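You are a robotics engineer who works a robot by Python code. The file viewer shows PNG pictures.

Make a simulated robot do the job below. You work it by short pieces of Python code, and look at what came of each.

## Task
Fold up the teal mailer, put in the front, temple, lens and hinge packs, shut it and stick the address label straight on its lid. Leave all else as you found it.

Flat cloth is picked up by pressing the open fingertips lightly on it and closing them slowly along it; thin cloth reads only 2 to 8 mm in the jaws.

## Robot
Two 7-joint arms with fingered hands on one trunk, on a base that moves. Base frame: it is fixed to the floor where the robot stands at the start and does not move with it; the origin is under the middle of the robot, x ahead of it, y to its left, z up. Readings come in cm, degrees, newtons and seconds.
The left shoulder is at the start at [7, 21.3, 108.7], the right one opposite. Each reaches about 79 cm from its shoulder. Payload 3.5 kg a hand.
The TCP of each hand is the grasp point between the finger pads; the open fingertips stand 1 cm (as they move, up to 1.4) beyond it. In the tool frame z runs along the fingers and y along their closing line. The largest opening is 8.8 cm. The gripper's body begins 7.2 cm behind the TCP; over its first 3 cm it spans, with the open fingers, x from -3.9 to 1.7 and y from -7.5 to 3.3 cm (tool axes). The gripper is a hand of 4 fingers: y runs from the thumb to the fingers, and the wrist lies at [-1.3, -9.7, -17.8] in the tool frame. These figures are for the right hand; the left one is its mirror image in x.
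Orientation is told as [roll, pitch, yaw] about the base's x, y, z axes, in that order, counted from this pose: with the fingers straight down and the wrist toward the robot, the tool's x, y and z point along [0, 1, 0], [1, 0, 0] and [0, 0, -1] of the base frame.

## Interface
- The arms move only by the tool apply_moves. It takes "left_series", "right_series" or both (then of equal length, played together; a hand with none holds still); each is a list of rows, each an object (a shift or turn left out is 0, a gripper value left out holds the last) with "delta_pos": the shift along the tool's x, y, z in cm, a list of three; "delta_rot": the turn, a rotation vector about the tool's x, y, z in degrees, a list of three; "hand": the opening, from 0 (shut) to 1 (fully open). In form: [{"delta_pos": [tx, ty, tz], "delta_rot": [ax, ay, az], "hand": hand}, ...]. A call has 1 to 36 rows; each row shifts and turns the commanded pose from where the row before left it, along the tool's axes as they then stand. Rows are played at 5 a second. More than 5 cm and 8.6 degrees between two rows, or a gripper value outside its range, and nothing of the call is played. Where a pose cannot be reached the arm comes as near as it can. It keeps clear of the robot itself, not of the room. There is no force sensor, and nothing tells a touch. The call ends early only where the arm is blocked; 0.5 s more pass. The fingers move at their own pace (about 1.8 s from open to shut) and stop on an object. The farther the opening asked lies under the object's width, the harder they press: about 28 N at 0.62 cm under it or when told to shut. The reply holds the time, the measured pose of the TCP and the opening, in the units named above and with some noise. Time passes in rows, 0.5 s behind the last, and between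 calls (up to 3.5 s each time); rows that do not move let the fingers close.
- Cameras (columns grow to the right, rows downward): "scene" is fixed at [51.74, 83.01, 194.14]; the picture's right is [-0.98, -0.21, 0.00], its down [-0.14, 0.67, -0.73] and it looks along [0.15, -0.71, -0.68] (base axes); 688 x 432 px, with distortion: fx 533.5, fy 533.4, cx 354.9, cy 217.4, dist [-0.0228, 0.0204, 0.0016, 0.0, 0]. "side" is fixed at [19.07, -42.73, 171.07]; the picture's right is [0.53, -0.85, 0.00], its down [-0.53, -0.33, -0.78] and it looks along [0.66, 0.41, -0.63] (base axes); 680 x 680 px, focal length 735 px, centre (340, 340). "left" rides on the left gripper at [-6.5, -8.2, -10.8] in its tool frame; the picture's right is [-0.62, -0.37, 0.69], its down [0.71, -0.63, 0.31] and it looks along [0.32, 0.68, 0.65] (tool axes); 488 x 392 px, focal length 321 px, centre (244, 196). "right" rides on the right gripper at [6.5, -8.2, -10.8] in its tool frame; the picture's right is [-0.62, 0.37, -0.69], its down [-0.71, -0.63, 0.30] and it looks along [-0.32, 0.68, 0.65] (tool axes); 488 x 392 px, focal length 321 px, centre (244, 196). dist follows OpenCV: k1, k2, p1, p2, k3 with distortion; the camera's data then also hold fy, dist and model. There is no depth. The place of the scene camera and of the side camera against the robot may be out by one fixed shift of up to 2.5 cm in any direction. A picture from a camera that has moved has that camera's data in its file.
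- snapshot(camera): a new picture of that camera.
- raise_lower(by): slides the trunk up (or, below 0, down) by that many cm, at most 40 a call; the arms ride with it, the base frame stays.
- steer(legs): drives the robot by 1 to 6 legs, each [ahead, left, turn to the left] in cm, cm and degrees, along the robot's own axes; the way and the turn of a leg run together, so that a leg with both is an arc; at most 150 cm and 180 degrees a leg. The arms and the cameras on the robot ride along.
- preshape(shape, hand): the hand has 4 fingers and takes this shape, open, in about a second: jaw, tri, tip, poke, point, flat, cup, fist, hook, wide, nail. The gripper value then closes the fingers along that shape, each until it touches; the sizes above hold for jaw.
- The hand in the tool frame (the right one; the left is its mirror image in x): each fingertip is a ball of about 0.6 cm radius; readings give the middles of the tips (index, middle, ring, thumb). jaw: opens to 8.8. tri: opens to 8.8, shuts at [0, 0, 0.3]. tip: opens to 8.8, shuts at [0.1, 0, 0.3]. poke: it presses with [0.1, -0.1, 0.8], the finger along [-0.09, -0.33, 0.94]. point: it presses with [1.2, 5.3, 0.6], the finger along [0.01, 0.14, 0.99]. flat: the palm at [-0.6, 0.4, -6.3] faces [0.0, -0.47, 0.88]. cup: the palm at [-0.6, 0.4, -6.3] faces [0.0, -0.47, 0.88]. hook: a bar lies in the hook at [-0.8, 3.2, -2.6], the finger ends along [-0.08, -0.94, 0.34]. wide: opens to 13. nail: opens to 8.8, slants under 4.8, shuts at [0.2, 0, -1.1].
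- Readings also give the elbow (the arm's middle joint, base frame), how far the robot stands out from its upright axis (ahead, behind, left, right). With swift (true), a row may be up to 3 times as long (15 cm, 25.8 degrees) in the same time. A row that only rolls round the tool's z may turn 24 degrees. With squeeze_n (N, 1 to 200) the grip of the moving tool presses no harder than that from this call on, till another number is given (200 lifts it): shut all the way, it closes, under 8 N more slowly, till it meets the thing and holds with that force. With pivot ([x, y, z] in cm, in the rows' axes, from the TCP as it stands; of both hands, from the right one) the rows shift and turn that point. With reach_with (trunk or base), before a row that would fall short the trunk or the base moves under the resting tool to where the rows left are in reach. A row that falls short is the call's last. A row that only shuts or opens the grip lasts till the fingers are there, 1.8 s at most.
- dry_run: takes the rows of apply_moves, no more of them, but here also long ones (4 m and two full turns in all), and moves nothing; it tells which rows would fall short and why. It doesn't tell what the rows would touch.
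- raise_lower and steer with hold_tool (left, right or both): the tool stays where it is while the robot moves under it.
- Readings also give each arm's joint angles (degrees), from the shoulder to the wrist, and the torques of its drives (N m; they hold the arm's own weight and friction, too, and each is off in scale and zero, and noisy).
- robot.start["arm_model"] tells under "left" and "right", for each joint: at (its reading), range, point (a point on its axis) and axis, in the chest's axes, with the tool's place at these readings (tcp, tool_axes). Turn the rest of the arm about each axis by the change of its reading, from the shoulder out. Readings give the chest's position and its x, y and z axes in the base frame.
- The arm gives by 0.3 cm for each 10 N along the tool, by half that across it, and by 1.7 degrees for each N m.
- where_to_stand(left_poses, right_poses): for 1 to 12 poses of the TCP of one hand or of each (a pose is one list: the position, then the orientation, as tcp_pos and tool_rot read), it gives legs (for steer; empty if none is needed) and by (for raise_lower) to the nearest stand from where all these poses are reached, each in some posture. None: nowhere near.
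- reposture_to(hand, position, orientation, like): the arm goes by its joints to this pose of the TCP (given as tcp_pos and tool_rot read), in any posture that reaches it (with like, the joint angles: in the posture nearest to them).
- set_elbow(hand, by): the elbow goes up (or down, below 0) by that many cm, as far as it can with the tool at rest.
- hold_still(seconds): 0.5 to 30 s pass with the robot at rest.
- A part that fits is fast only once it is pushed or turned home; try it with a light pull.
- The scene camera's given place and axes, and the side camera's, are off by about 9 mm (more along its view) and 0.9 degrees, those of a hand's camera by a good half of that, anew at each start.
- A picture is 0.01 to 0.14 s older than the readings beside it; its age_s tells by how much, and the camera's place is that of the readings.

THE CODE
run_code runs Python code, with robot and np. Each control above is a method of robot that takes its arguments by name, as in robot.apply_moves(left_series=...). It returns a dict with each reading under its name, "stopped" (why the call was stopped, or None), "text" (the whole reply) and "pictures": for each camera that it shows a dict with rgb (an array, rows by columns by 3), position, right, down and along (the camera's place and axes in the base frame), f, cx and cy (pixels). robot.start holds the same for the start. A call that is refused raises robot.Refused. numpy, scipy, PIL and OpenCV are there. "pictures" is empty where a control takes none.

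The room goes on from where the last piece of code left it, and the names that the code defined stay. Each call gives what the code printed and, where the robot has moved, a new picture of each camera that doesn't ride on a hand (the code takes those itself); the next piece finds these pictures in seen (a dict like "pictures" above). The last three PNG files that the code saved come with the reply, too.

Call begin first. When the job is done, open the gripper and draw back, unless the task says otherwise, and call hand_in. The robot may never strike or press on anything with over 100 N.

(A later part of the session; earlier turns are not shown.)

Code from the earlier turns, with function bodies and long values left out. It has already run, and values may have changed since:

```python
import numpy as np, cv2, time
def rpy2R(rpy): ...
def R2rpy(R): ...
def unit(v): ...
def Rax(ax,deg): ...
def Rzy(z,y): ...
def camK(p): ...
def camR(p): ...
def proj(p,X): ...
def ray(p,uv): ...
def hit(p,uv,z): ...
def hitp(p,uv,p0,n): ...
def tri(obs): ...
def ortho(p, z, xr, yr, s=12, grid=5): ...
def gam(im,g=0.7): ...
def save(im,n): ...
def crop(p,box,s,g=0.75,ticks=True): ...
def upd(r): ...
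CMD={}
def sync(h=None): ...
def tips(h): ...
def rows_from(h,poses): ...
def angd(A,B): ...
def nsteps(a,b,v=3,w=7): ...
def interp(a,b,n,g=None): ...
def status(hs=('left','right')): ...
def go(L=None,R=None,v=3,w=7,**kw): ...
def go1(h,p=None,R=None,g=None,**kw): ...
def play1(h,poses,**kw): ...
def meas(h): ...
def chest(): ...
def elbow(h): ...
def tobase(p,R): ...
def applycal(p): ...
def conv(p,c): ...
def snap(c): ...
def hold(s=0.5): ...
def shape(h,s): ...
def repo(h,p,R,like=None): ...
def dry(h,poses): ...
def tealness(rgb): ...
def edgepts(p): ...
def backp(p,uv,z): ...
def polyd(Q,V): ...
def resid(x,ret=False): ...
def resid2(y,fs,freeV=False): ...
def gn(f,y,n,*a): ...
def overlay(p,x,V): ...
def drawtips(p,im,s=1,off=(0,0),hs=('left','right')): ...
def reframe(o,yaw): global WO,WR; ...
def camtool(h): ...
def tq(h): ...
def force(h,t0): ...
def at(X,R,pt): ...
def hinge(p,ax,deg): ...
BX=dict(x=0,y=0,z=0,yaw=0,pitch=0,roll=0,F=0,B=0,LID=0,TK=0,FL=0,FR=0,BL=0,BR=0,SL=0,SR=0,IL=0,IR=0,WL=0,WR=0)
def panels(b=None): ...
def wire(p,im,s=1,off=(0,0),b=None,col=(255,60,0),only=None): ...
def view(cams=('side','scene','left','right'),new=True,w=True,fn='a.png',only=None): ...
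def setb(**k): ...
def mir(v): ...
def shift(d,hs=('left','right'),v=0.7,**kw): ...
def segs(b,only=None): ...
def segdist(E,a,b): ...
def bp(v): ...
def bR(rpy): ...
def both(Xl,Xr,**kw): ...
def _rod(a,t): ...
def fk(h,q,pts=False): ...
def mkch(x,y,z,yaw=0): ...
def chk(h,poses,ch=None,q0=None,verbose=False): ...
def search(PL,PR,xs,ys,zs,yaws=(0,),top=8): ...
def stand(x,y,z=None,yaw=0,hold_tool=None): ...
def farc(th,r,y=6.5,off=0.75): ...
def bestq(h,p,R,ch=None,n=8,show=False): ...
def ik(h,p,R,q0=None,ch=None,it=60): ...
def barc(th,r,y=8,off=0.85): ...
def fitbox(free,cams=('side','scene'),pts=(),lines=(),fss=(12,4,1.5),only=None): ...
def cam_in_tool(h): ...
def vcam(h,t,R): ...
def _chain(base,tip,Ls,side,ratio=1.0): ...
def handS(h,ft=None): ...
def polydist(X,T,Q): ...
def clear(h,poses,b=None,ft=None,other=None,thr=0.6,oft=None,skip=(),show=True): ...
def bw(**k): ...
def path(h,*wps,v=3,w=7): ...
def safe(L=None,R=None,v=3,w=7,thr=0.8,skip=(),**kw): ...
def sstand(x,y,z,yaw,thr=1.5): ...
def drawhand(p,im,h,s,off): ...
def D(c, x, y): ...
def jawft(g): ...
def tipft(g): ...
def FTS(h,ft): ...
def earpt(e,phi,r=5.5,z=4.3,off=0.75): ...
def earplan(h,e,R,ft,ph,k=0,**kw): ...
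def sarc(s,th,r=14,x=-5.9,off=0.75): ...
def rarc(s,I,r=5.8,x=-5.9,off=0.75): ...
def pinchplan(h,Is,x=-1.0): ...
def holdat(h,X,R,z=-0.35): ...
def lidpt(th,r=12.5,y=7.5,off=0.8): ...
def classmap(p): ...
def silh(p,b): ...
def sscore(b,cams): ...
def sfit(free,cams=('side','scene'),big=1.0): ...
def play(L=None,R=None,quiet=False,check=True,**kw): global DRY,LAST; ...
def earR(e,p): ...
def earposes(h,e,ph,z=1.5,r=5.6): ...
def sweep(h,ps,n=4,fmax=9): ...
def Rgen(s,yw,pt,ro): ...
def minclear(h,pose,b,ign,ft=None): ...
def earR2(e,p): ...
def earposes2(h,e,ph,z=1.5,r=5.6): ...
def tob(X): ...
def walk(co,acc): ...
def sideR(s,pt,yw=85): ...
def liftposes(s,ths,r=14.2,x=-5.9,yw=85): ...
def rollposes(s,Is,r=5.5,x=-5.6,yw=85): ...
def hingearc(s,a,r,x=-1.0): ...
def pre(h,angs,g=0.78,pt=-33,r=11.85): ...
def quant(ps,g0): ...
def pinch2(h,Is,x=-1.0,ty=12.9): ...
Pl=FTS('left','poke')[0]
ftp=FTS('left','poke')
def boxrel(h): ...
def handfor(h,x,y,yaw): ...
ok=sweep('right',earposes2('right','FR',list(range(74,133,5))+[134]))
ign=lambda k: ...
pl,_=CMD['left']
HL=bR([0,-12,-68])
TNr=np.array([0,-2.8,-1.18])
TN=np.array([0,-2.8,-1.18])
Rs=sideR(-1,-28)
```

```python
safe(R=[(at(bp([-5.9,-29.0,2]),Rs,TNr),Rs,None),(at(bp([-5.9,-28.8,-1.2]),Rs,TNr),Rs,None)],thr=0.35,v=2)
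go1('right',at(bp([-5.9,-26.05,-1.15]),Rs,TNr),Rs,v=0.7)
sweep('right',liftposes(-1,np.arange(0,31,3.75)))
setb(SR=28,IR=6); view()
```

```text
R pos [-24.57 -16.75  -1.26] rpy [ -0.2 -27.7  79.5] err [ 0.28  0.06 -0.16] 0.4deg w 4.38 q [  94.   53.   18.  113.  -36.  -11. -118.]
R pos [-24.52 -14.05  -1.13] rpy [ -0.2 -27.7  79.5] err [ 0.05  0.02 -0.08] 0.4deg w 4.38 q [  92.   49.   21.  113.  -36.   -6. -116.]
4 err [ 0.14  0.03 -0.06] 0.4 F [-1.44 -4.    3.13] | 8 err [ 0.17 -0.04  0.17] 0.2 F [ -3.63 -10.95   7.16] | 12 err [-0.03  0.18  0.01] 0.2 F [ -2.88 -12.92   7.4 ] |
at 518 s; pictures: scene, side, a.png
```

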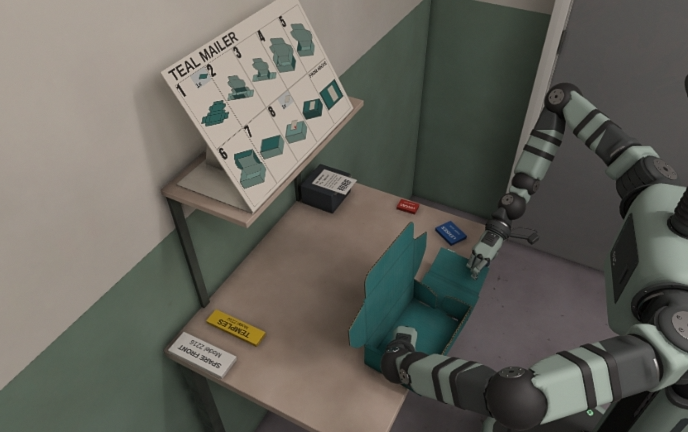

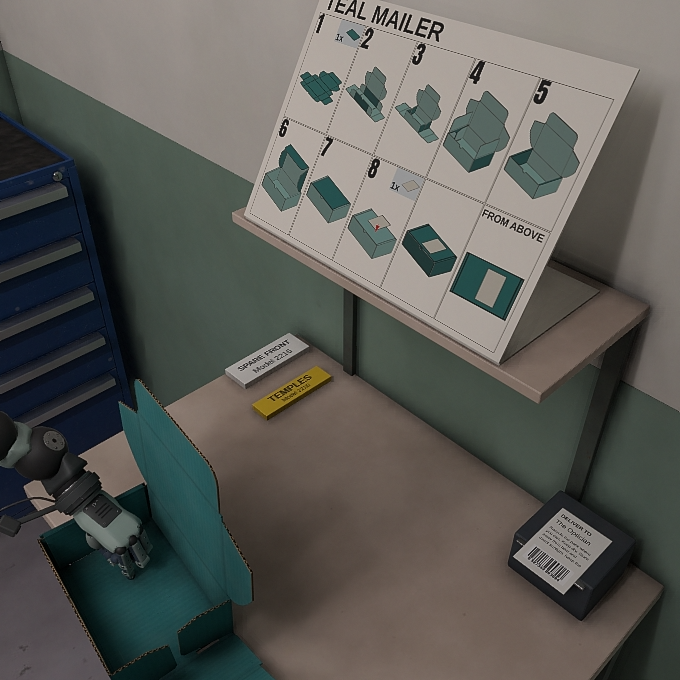

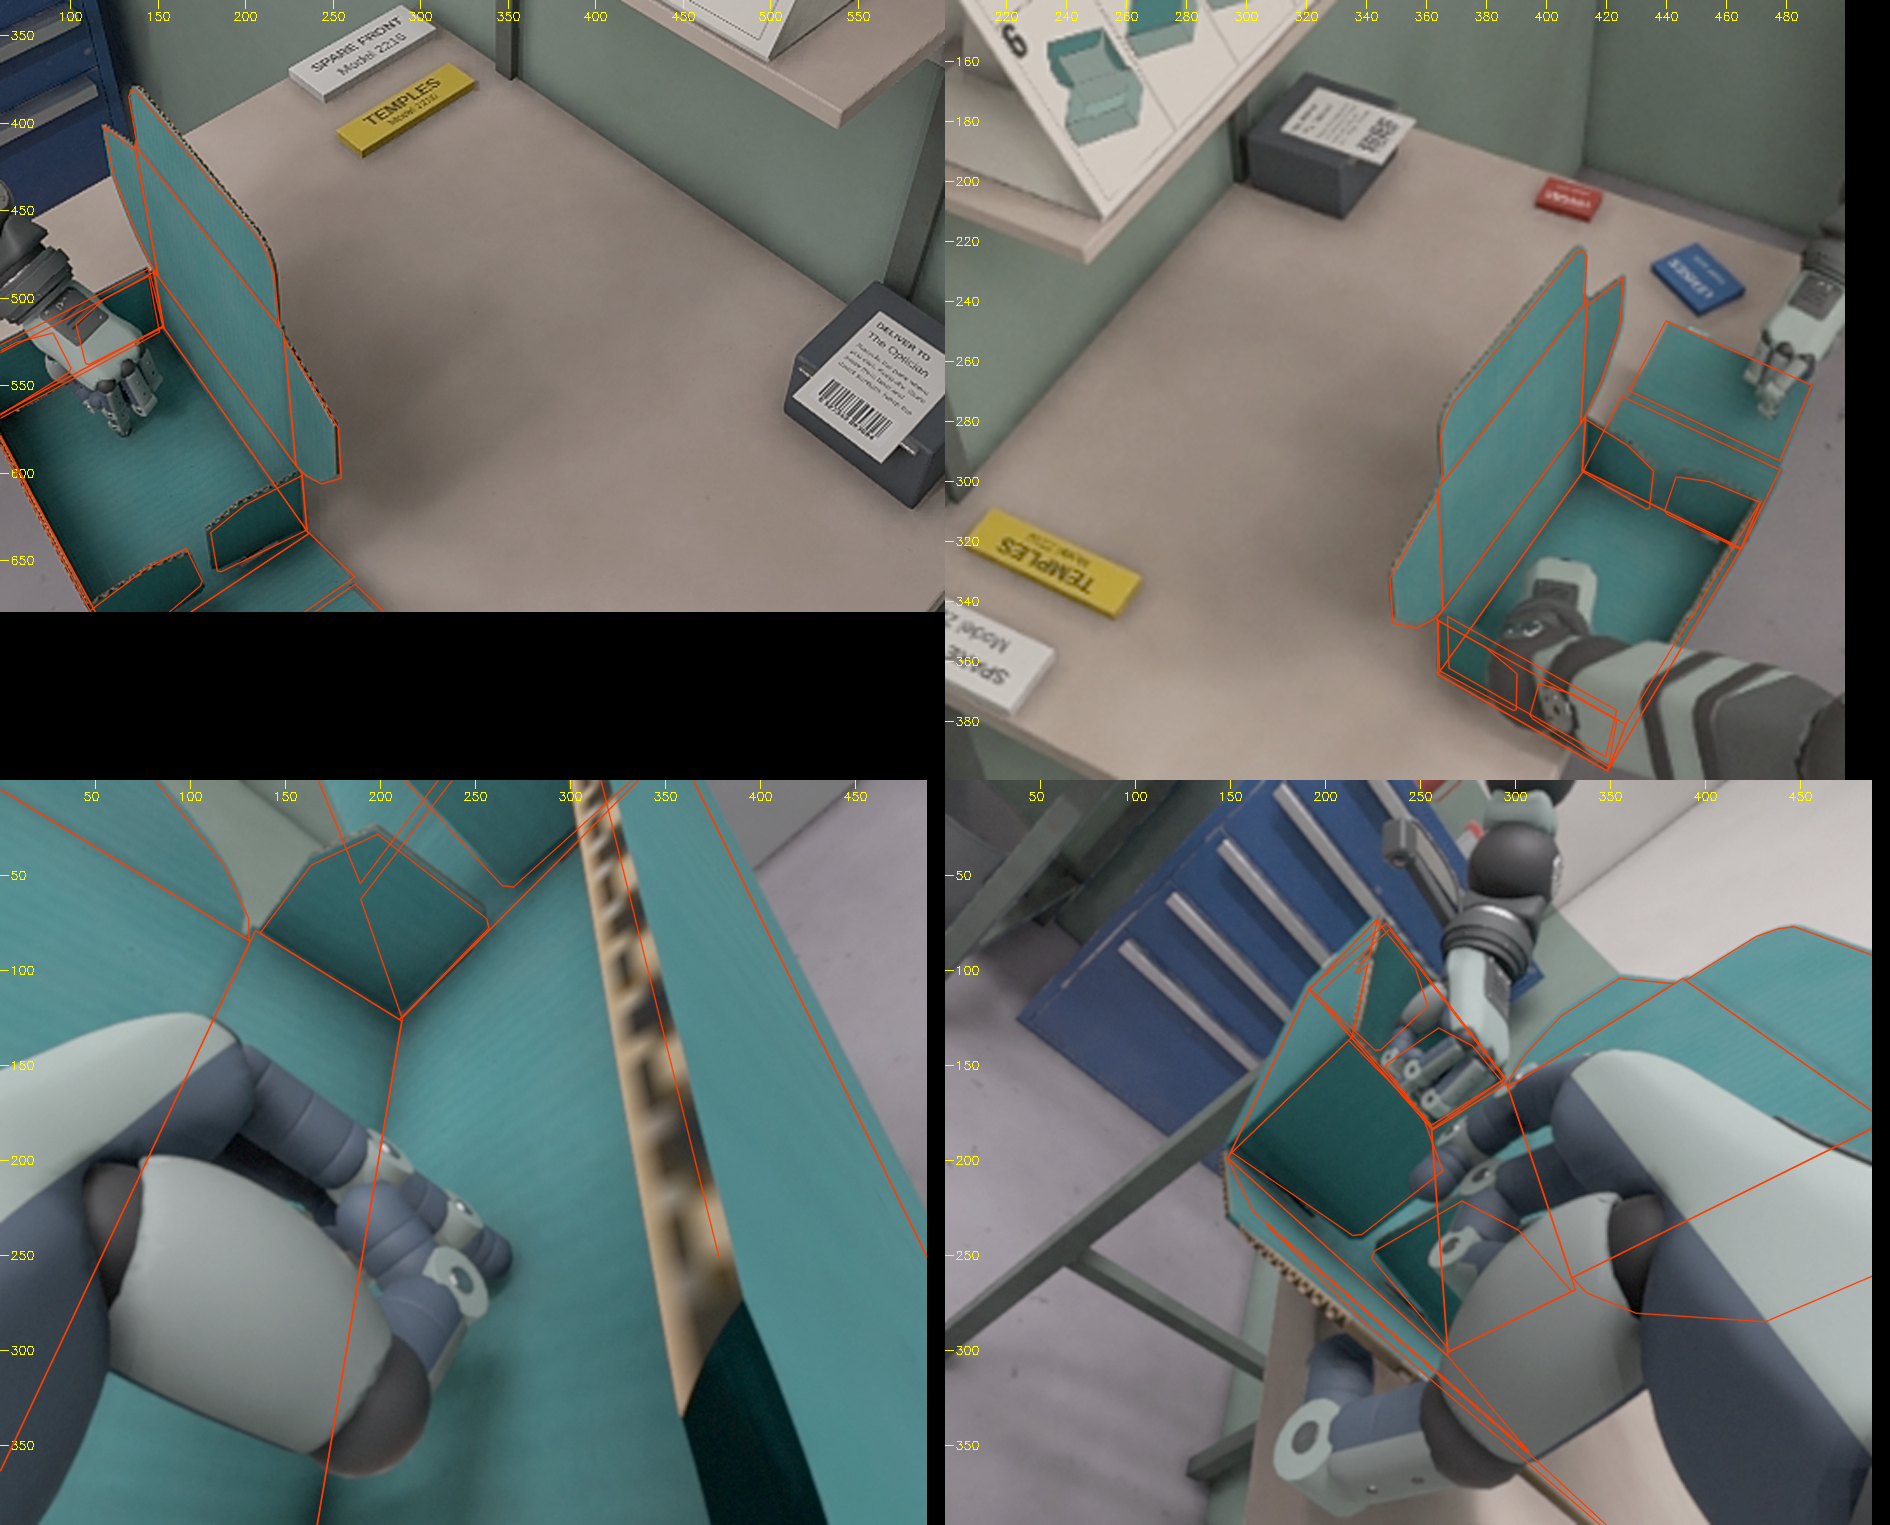

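```python
ok=sweep('right',liftposes(-1,np.arange(34,71,4),r=13.9)+liftposes(-1,np.arange(74,91,4),r=13.8))
setb(SR=82,IR=17); view(fn='b.png')
if ok:
    sweep('right',rollposes(-1,np.arange(8,57,6)))
    setb(SR=88,IR=60); view()
```

```text
4 err [ 0.23  0.16 -0.09] 0.1 F [-2.63 -0.65  1.34] | 8 err [ 0.19  0.09 -0.03] 0.4 F [-4.17  1.12 -0.69] | 12 err [ 0.2   0.2  -0.06] 0.4 F [-4.9   2.15 -3.42] | 16 err [ 0.12  0.19 -0.14] 0.3 F [-5.82  3.59 -5.03] | 
4 err [ 0.3   0.12 -0.11] 0.2 F [ 0.27 -1.2  -0.72] | 8 err [ 0.08  0.19 -0.16] 0.4 F [-0.25  1.85 -2.79] | 12 err [ 0.24  0.01 -0.  ] 0.2 F [-0.71  0.56 -1.27] |
at 526 s; pictures: scene, side, b.png, a.png
```

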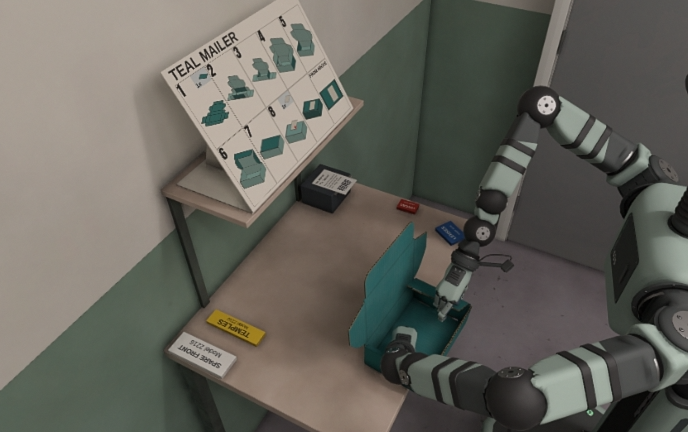

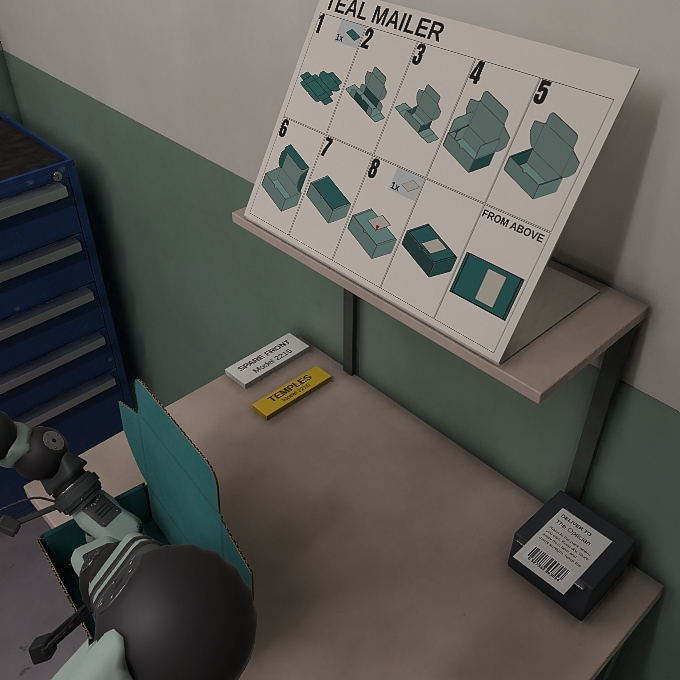

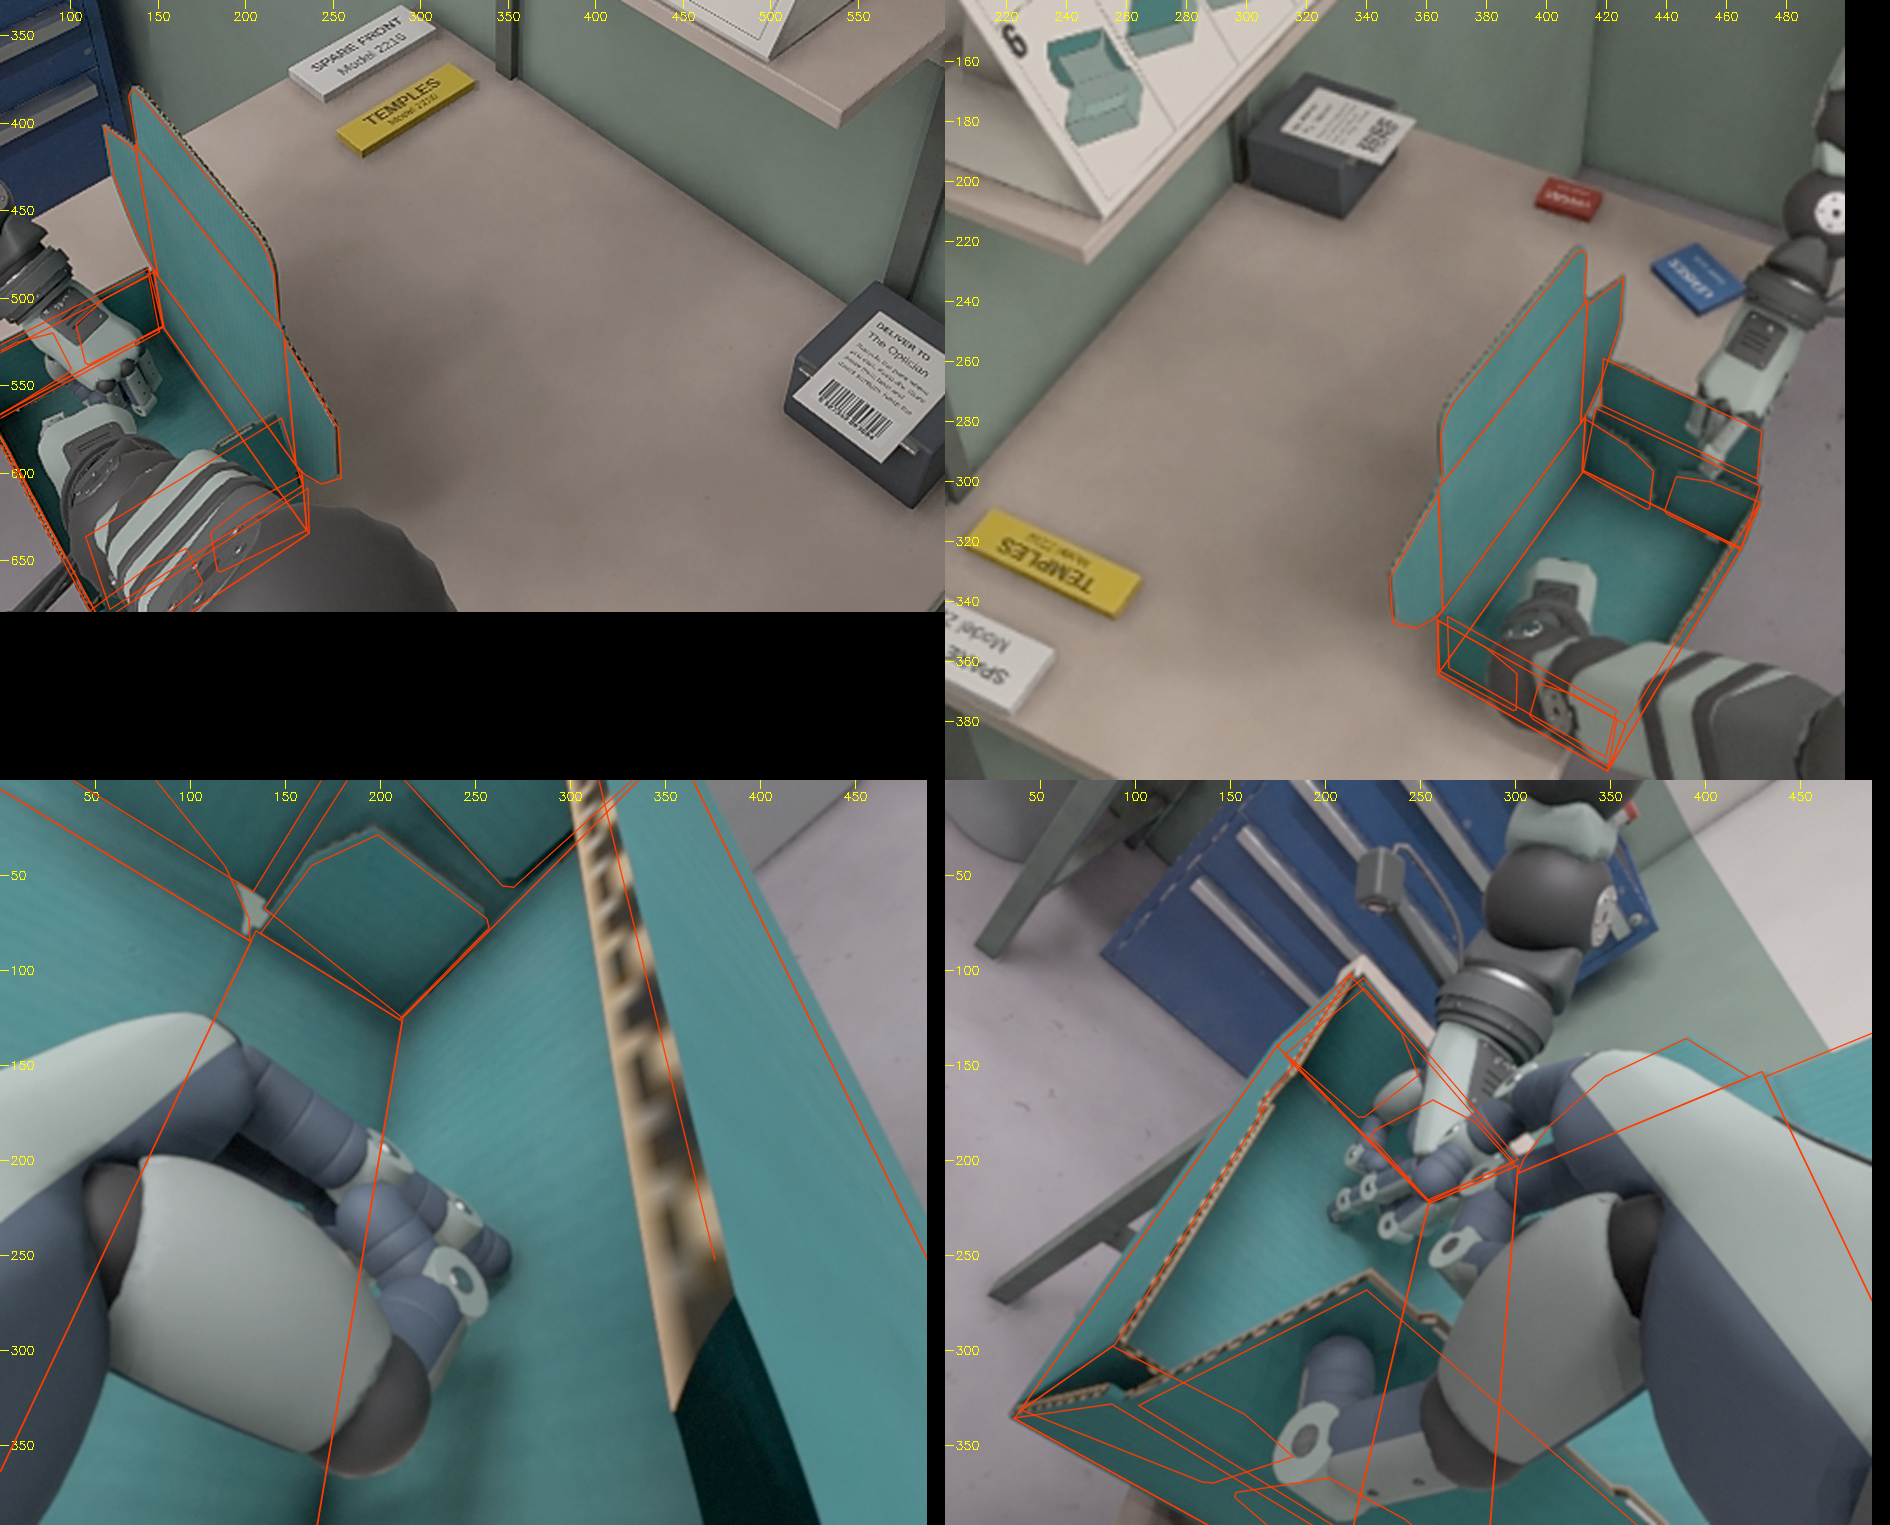

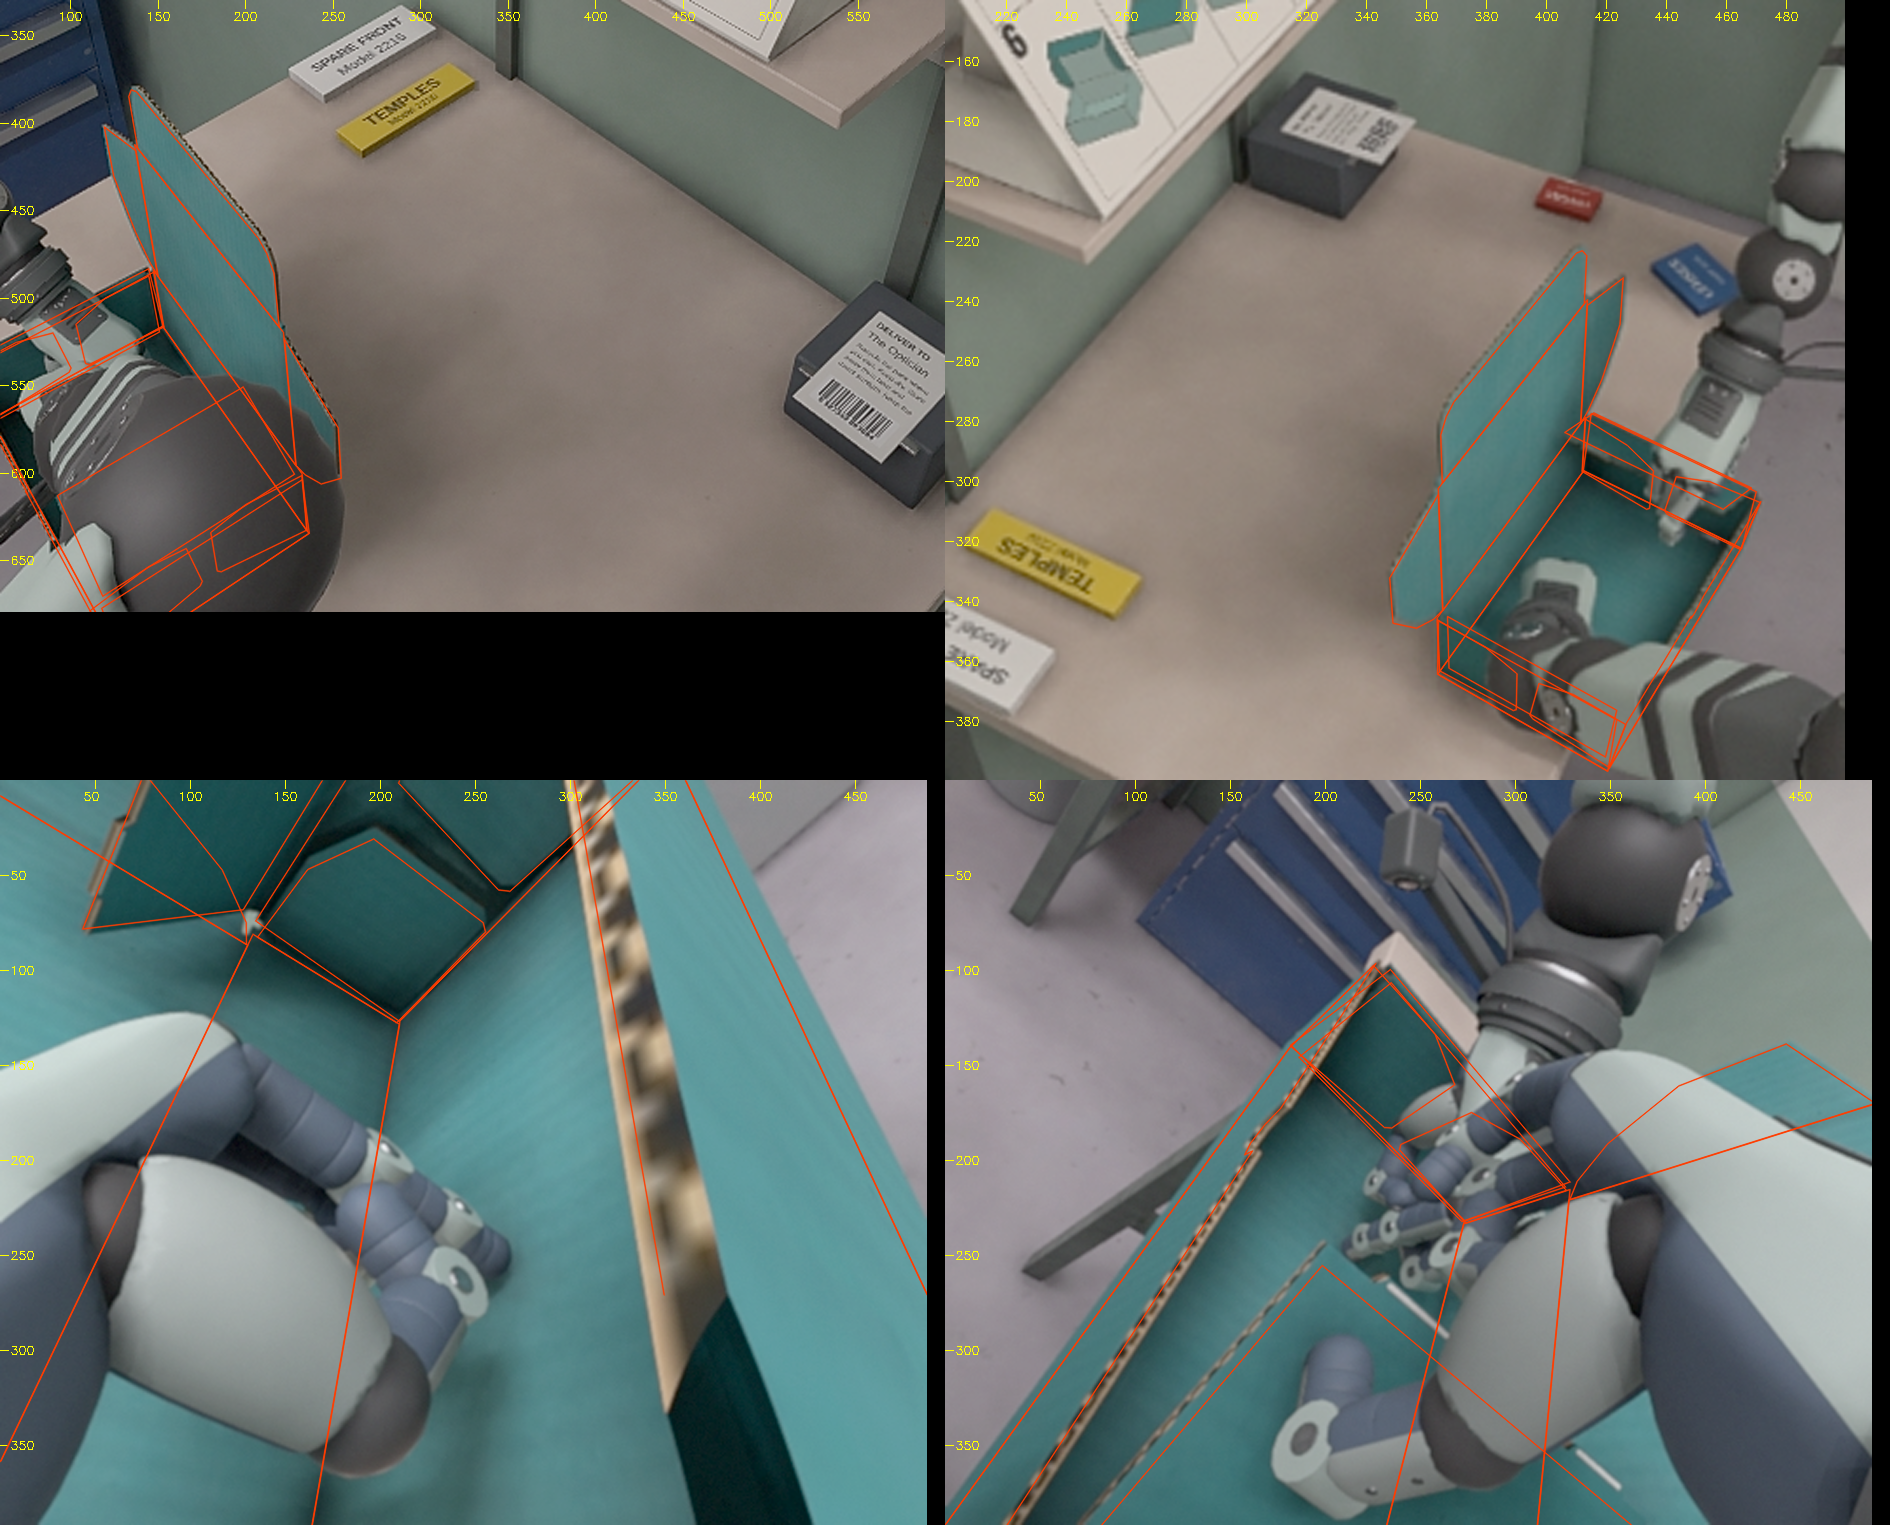

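```python
ok=sweep('right',rollposes(-1,np.arange(62,93,6))+rollposes(-1,np.arange(98,123,6),r=5.2,x=-5.2))
setb(SR=88,IR=123); view(fn='b.png')
play1('right',rollposes(-1,np.arange(116,49,-8),r=5.5,x=-5.4))
Rs=sideR(-1,-8)
play1('right',path('right',(at(bp([-5.4,-9.5,11.4]),Rs,TNr),Rs,None),(at(bp([-5.4,-13.5,11.4]),Rs,TNr),Rs,None),v=0.8))
go1('right',CMD['right'][0]+[0,-2.5,5],sideR(-1,-15),v=1.5)
setb(SR=60,IR=69); view()
```

```text
4 err [ 0.31  0.09 -0.14] 0.2 F [-1.21  3.81 -1.89] | 8 err [ 0.3   0.09 -0.34] 0.4 F [-1.37  3.03 -1.41] | 12 err [ 0.3   0.04 -0.32] 0.2 F [-1.81  2.66  0.35] | 
R pos [-21.98   4.25  10.8 ] rpy [-0.3 -5.8 79.1] err [ 0.27  0.2  -0.03] 0.4deg w 4.42 q [121.  10.  40. 111.   2.   6. -61.]
R pos [-22.74  -1.69  10.16] rpy [-0.1 -7.4 79.2] err [ 0.09  0.03 -0.29] 0.6deg w 4.42 q [122.  20.  34. 120.  -3.   8. -70.]
R pos [-22.59  -4.19  15.41] rpy [ -0.1 -14.8  79.2] err [ 0.24  0.04 -0.04] 0.2deg w 4.42 q [130.  31.  31. 127.  -7.   6. -75.]
at 536 s; pictures: scene, side, b.png, a.png
```

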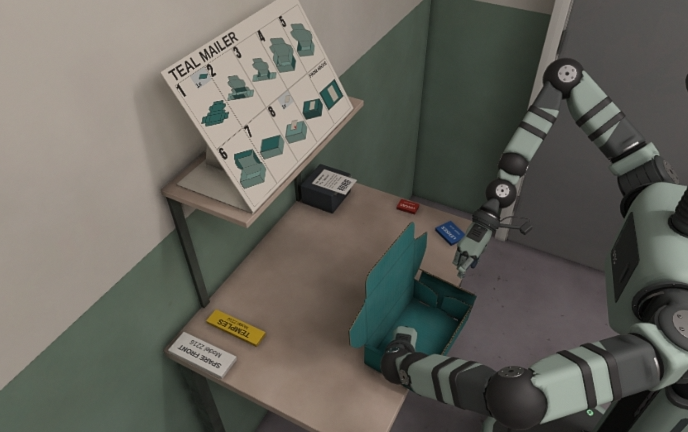

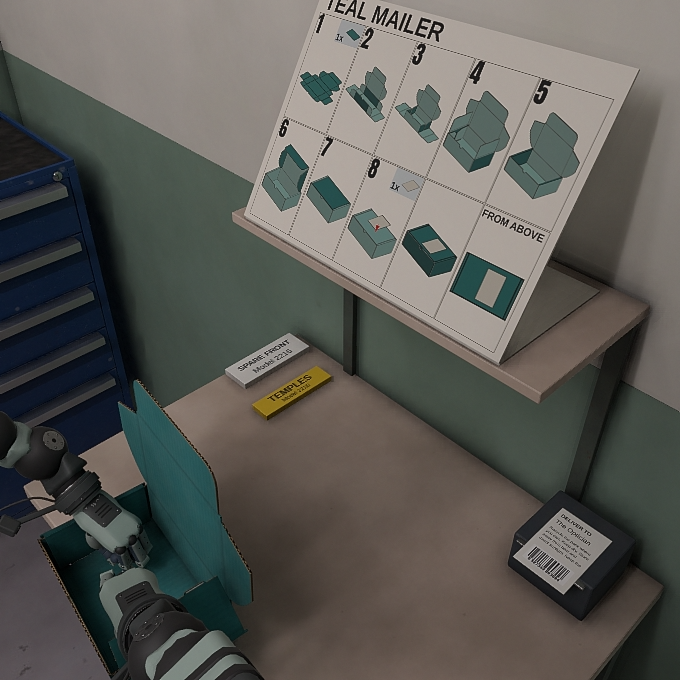

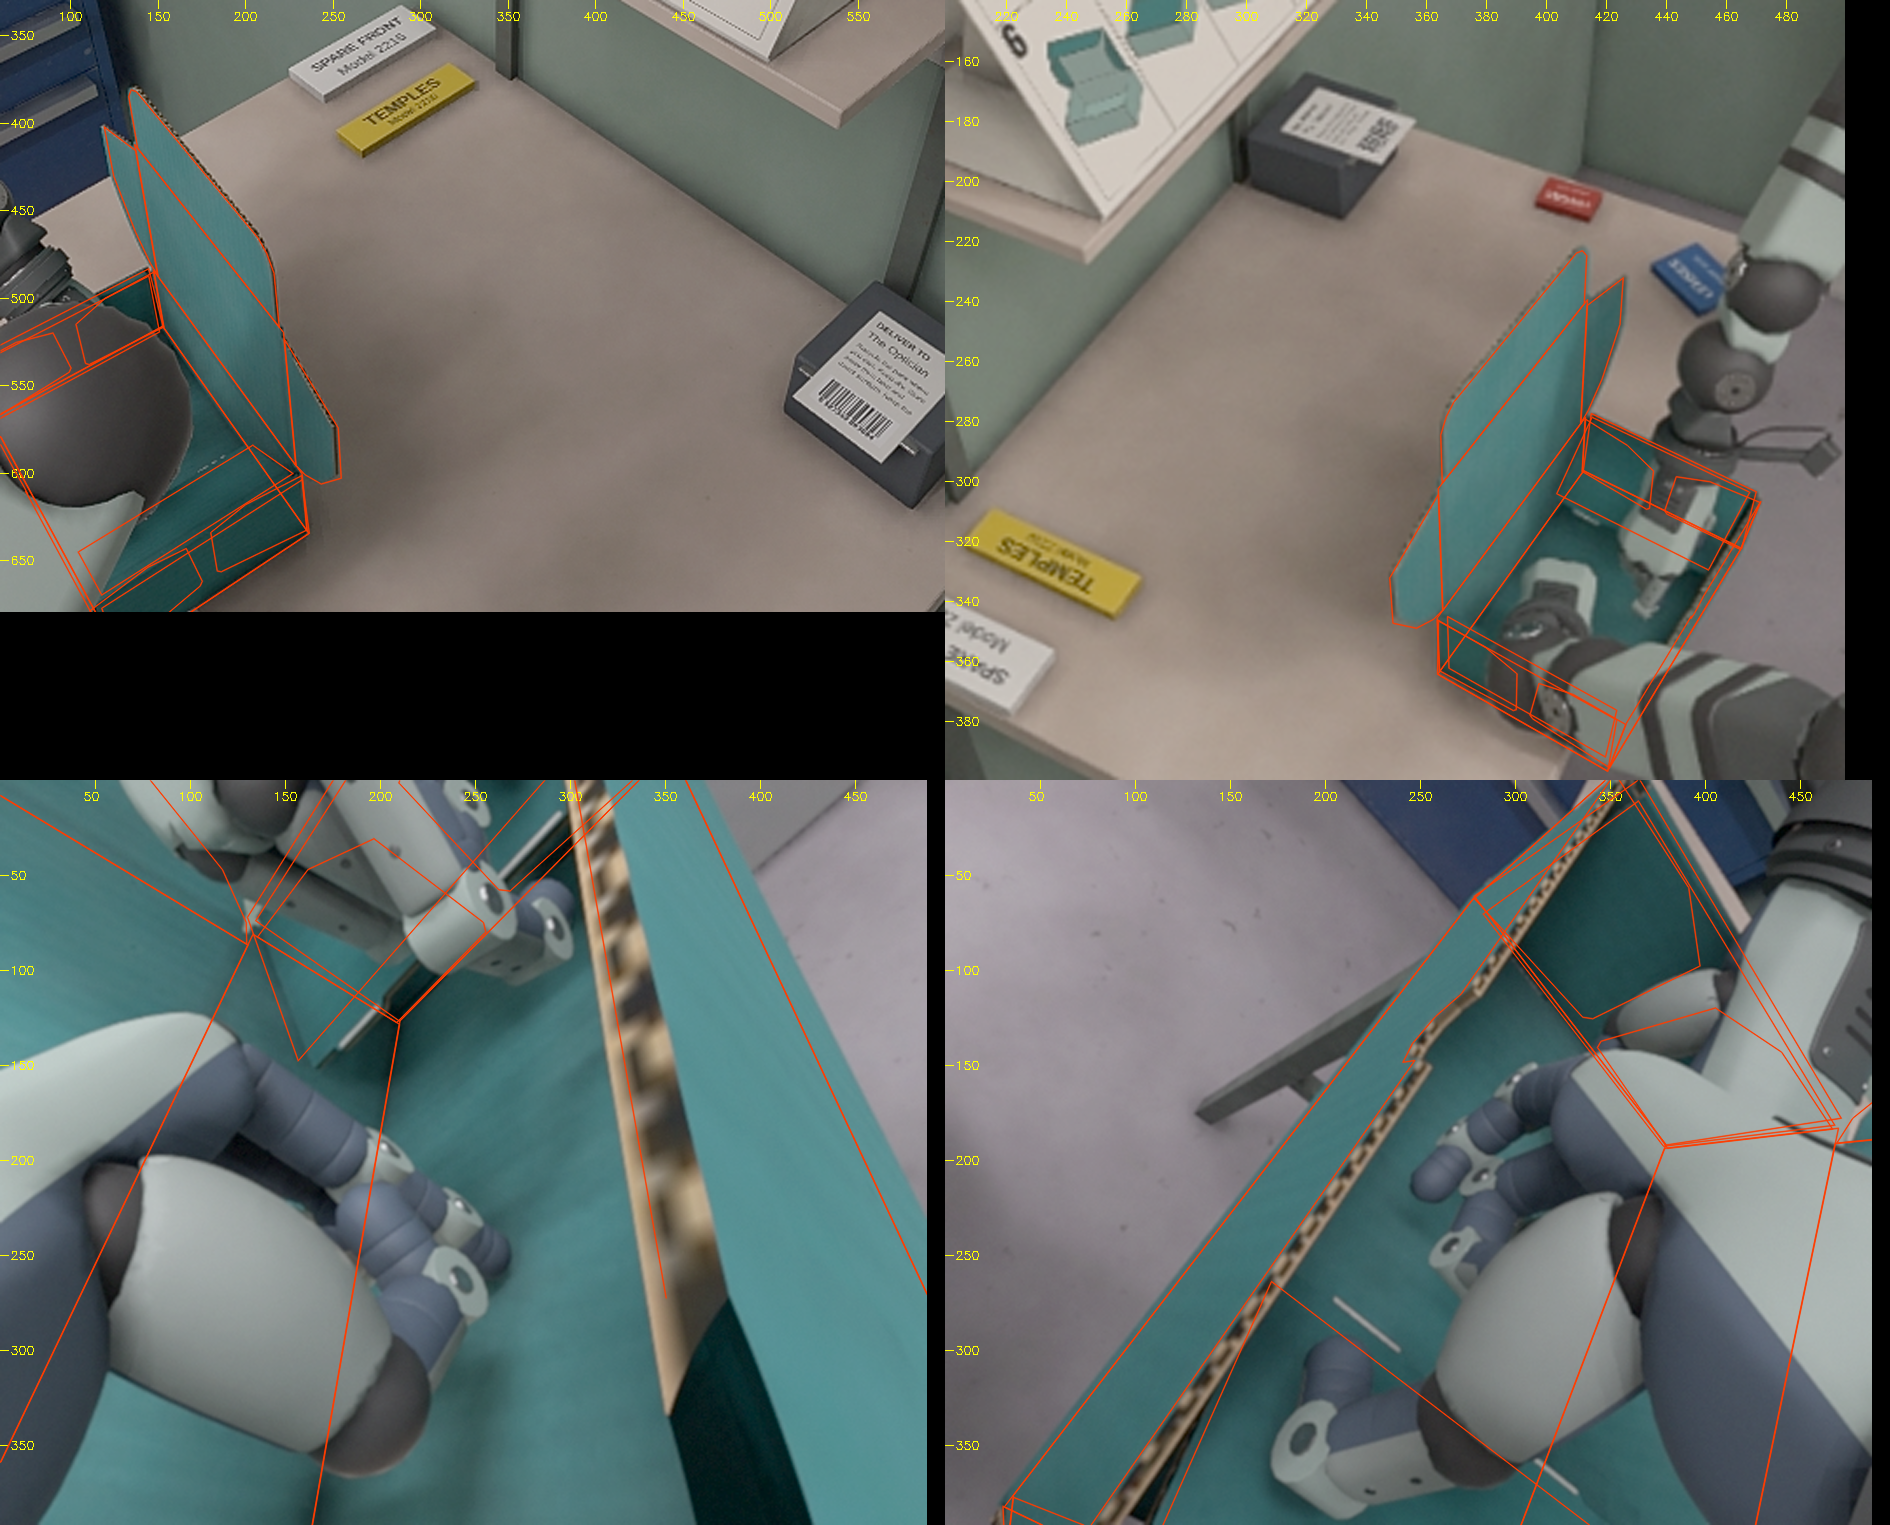

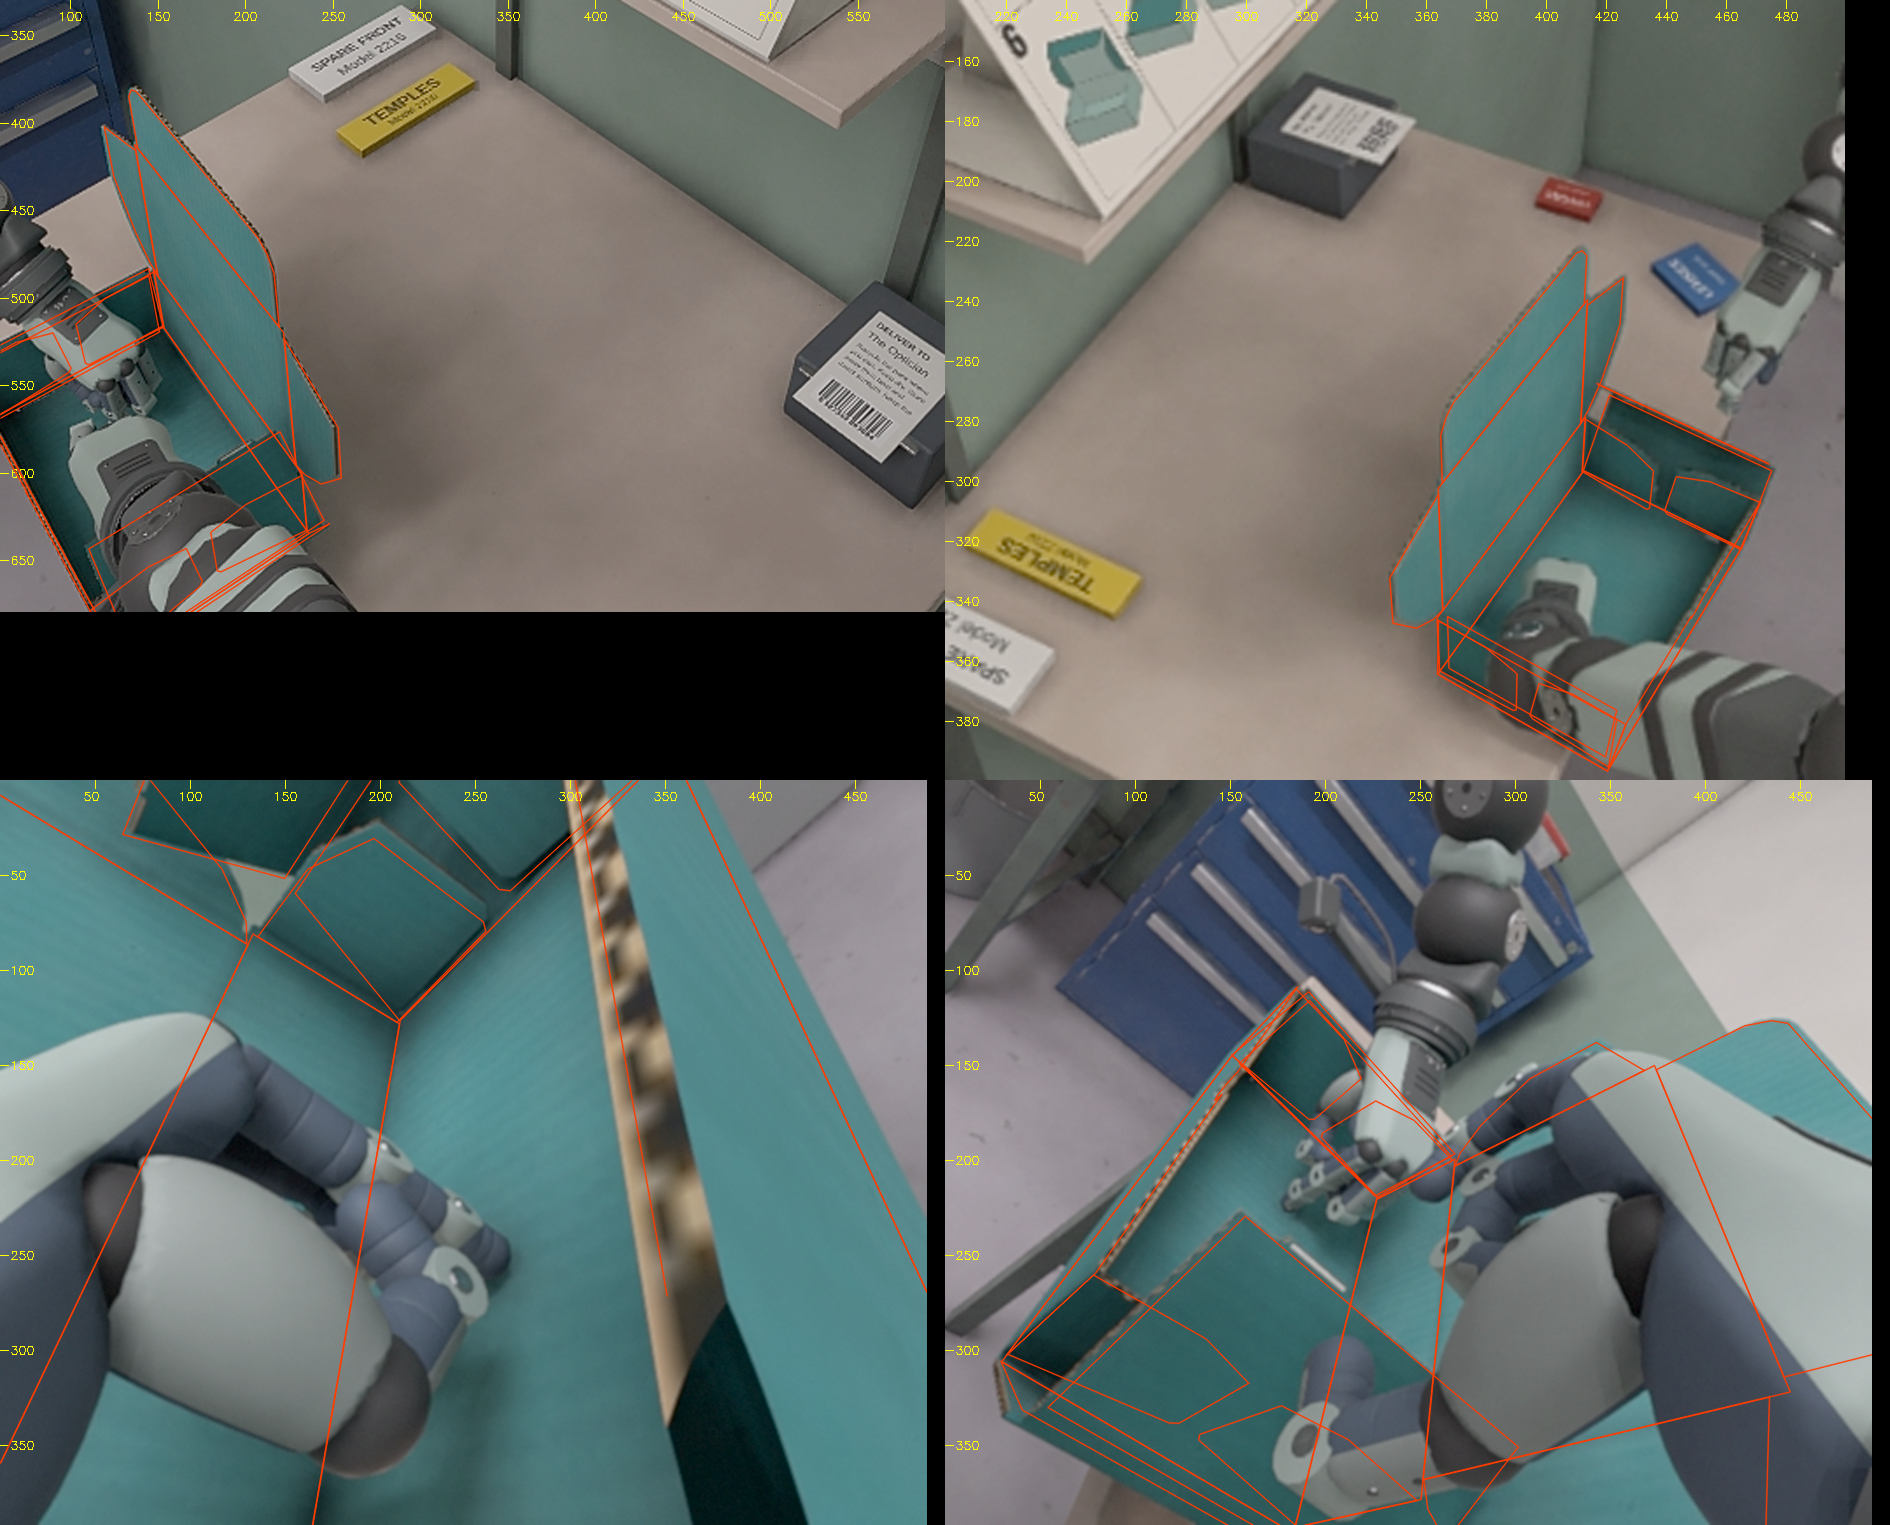

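```python
ps0=pre('right',[78],g=0.82)
pc,Rc=CMD['right']
go1('right',pc+[1,-6,-1],sideR(-1,-30,88),v=2)
shape('right','jaw'); go1('right',g=0.82)
safe(R=[(ps0[0][0]+[0,-1.5,2],ps0[0][1],None),ps0[0]],thr=0.3,v=1.5)
ok=sweep('right',pre('right',range(82,115,4),g=0.82))
ps=quant(pinch2('right',[72,78,84,90,96,102,108,114,120],ty=13.0),0.82); print([round(q[2],2) for q in ps])
if ok:
    play1('right',path('right',ps[0],v=1),quiet=True)
    sweep('right',ps[1:],n=2)
setb(SR=90,IR=120); view()
```

```text
R pos [-21.63 -10.08  14.43] rpy [ -0.4 -29.5  82.4] err [ 0.21  0.14 -0.02] 0.6deg w 4.42 q [123.  51.  22. 126. -20.  -8. -99.]
R pos [-21.62 -10.08  14.45] rpy [ -0.3 -29.5  82.3] err [ 0.22  0.14 -0.  ] 0.6deg w 7.28 q [123.  51.  22. 126. -20.  -8. -99.]
R pos [-19.11  -9.42   9.1 ] rpy [  0.1 -32.4  84. ] err [ 0.34  0.05 -0.14] 0.6deg w 7.31 q [ 107.   46.   26.  112.  -29.  -13. -102.]
4 err [ 0.14  0.03 -0.11] 0.5 F [-0.32  0.36 -0.68] | 8 err [ 0.19  0.11 -0.2 ] 0.5 F [-1.37  0.63 -2.11] | 12 err [ 0.02  0.14 -0.24] 0.5 F [-1.57  0.14 -1.37] | 
[0.82, 0.82, 0.82, 0.76, 0.76, 0.76, 0.71, 0.71, 0.65]
2 err [ 0.31  0.05 -0.02] 0.2 F [ 0.49  2.75 -1.08] | 4 err [ 0.4  -0.35 -0.23] 0.7 F [-2.29 -7.23 -0.16] | 6 err [ 0.24  0.06 -0.12] 0.2 F [-0.69  0.62  0.15] | 8 err [ 0.25 -0.   -0.19] 0.3 F [-0.15  3.64 -2.26] |
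at 548 s; pictures: scene, side, a.png
```

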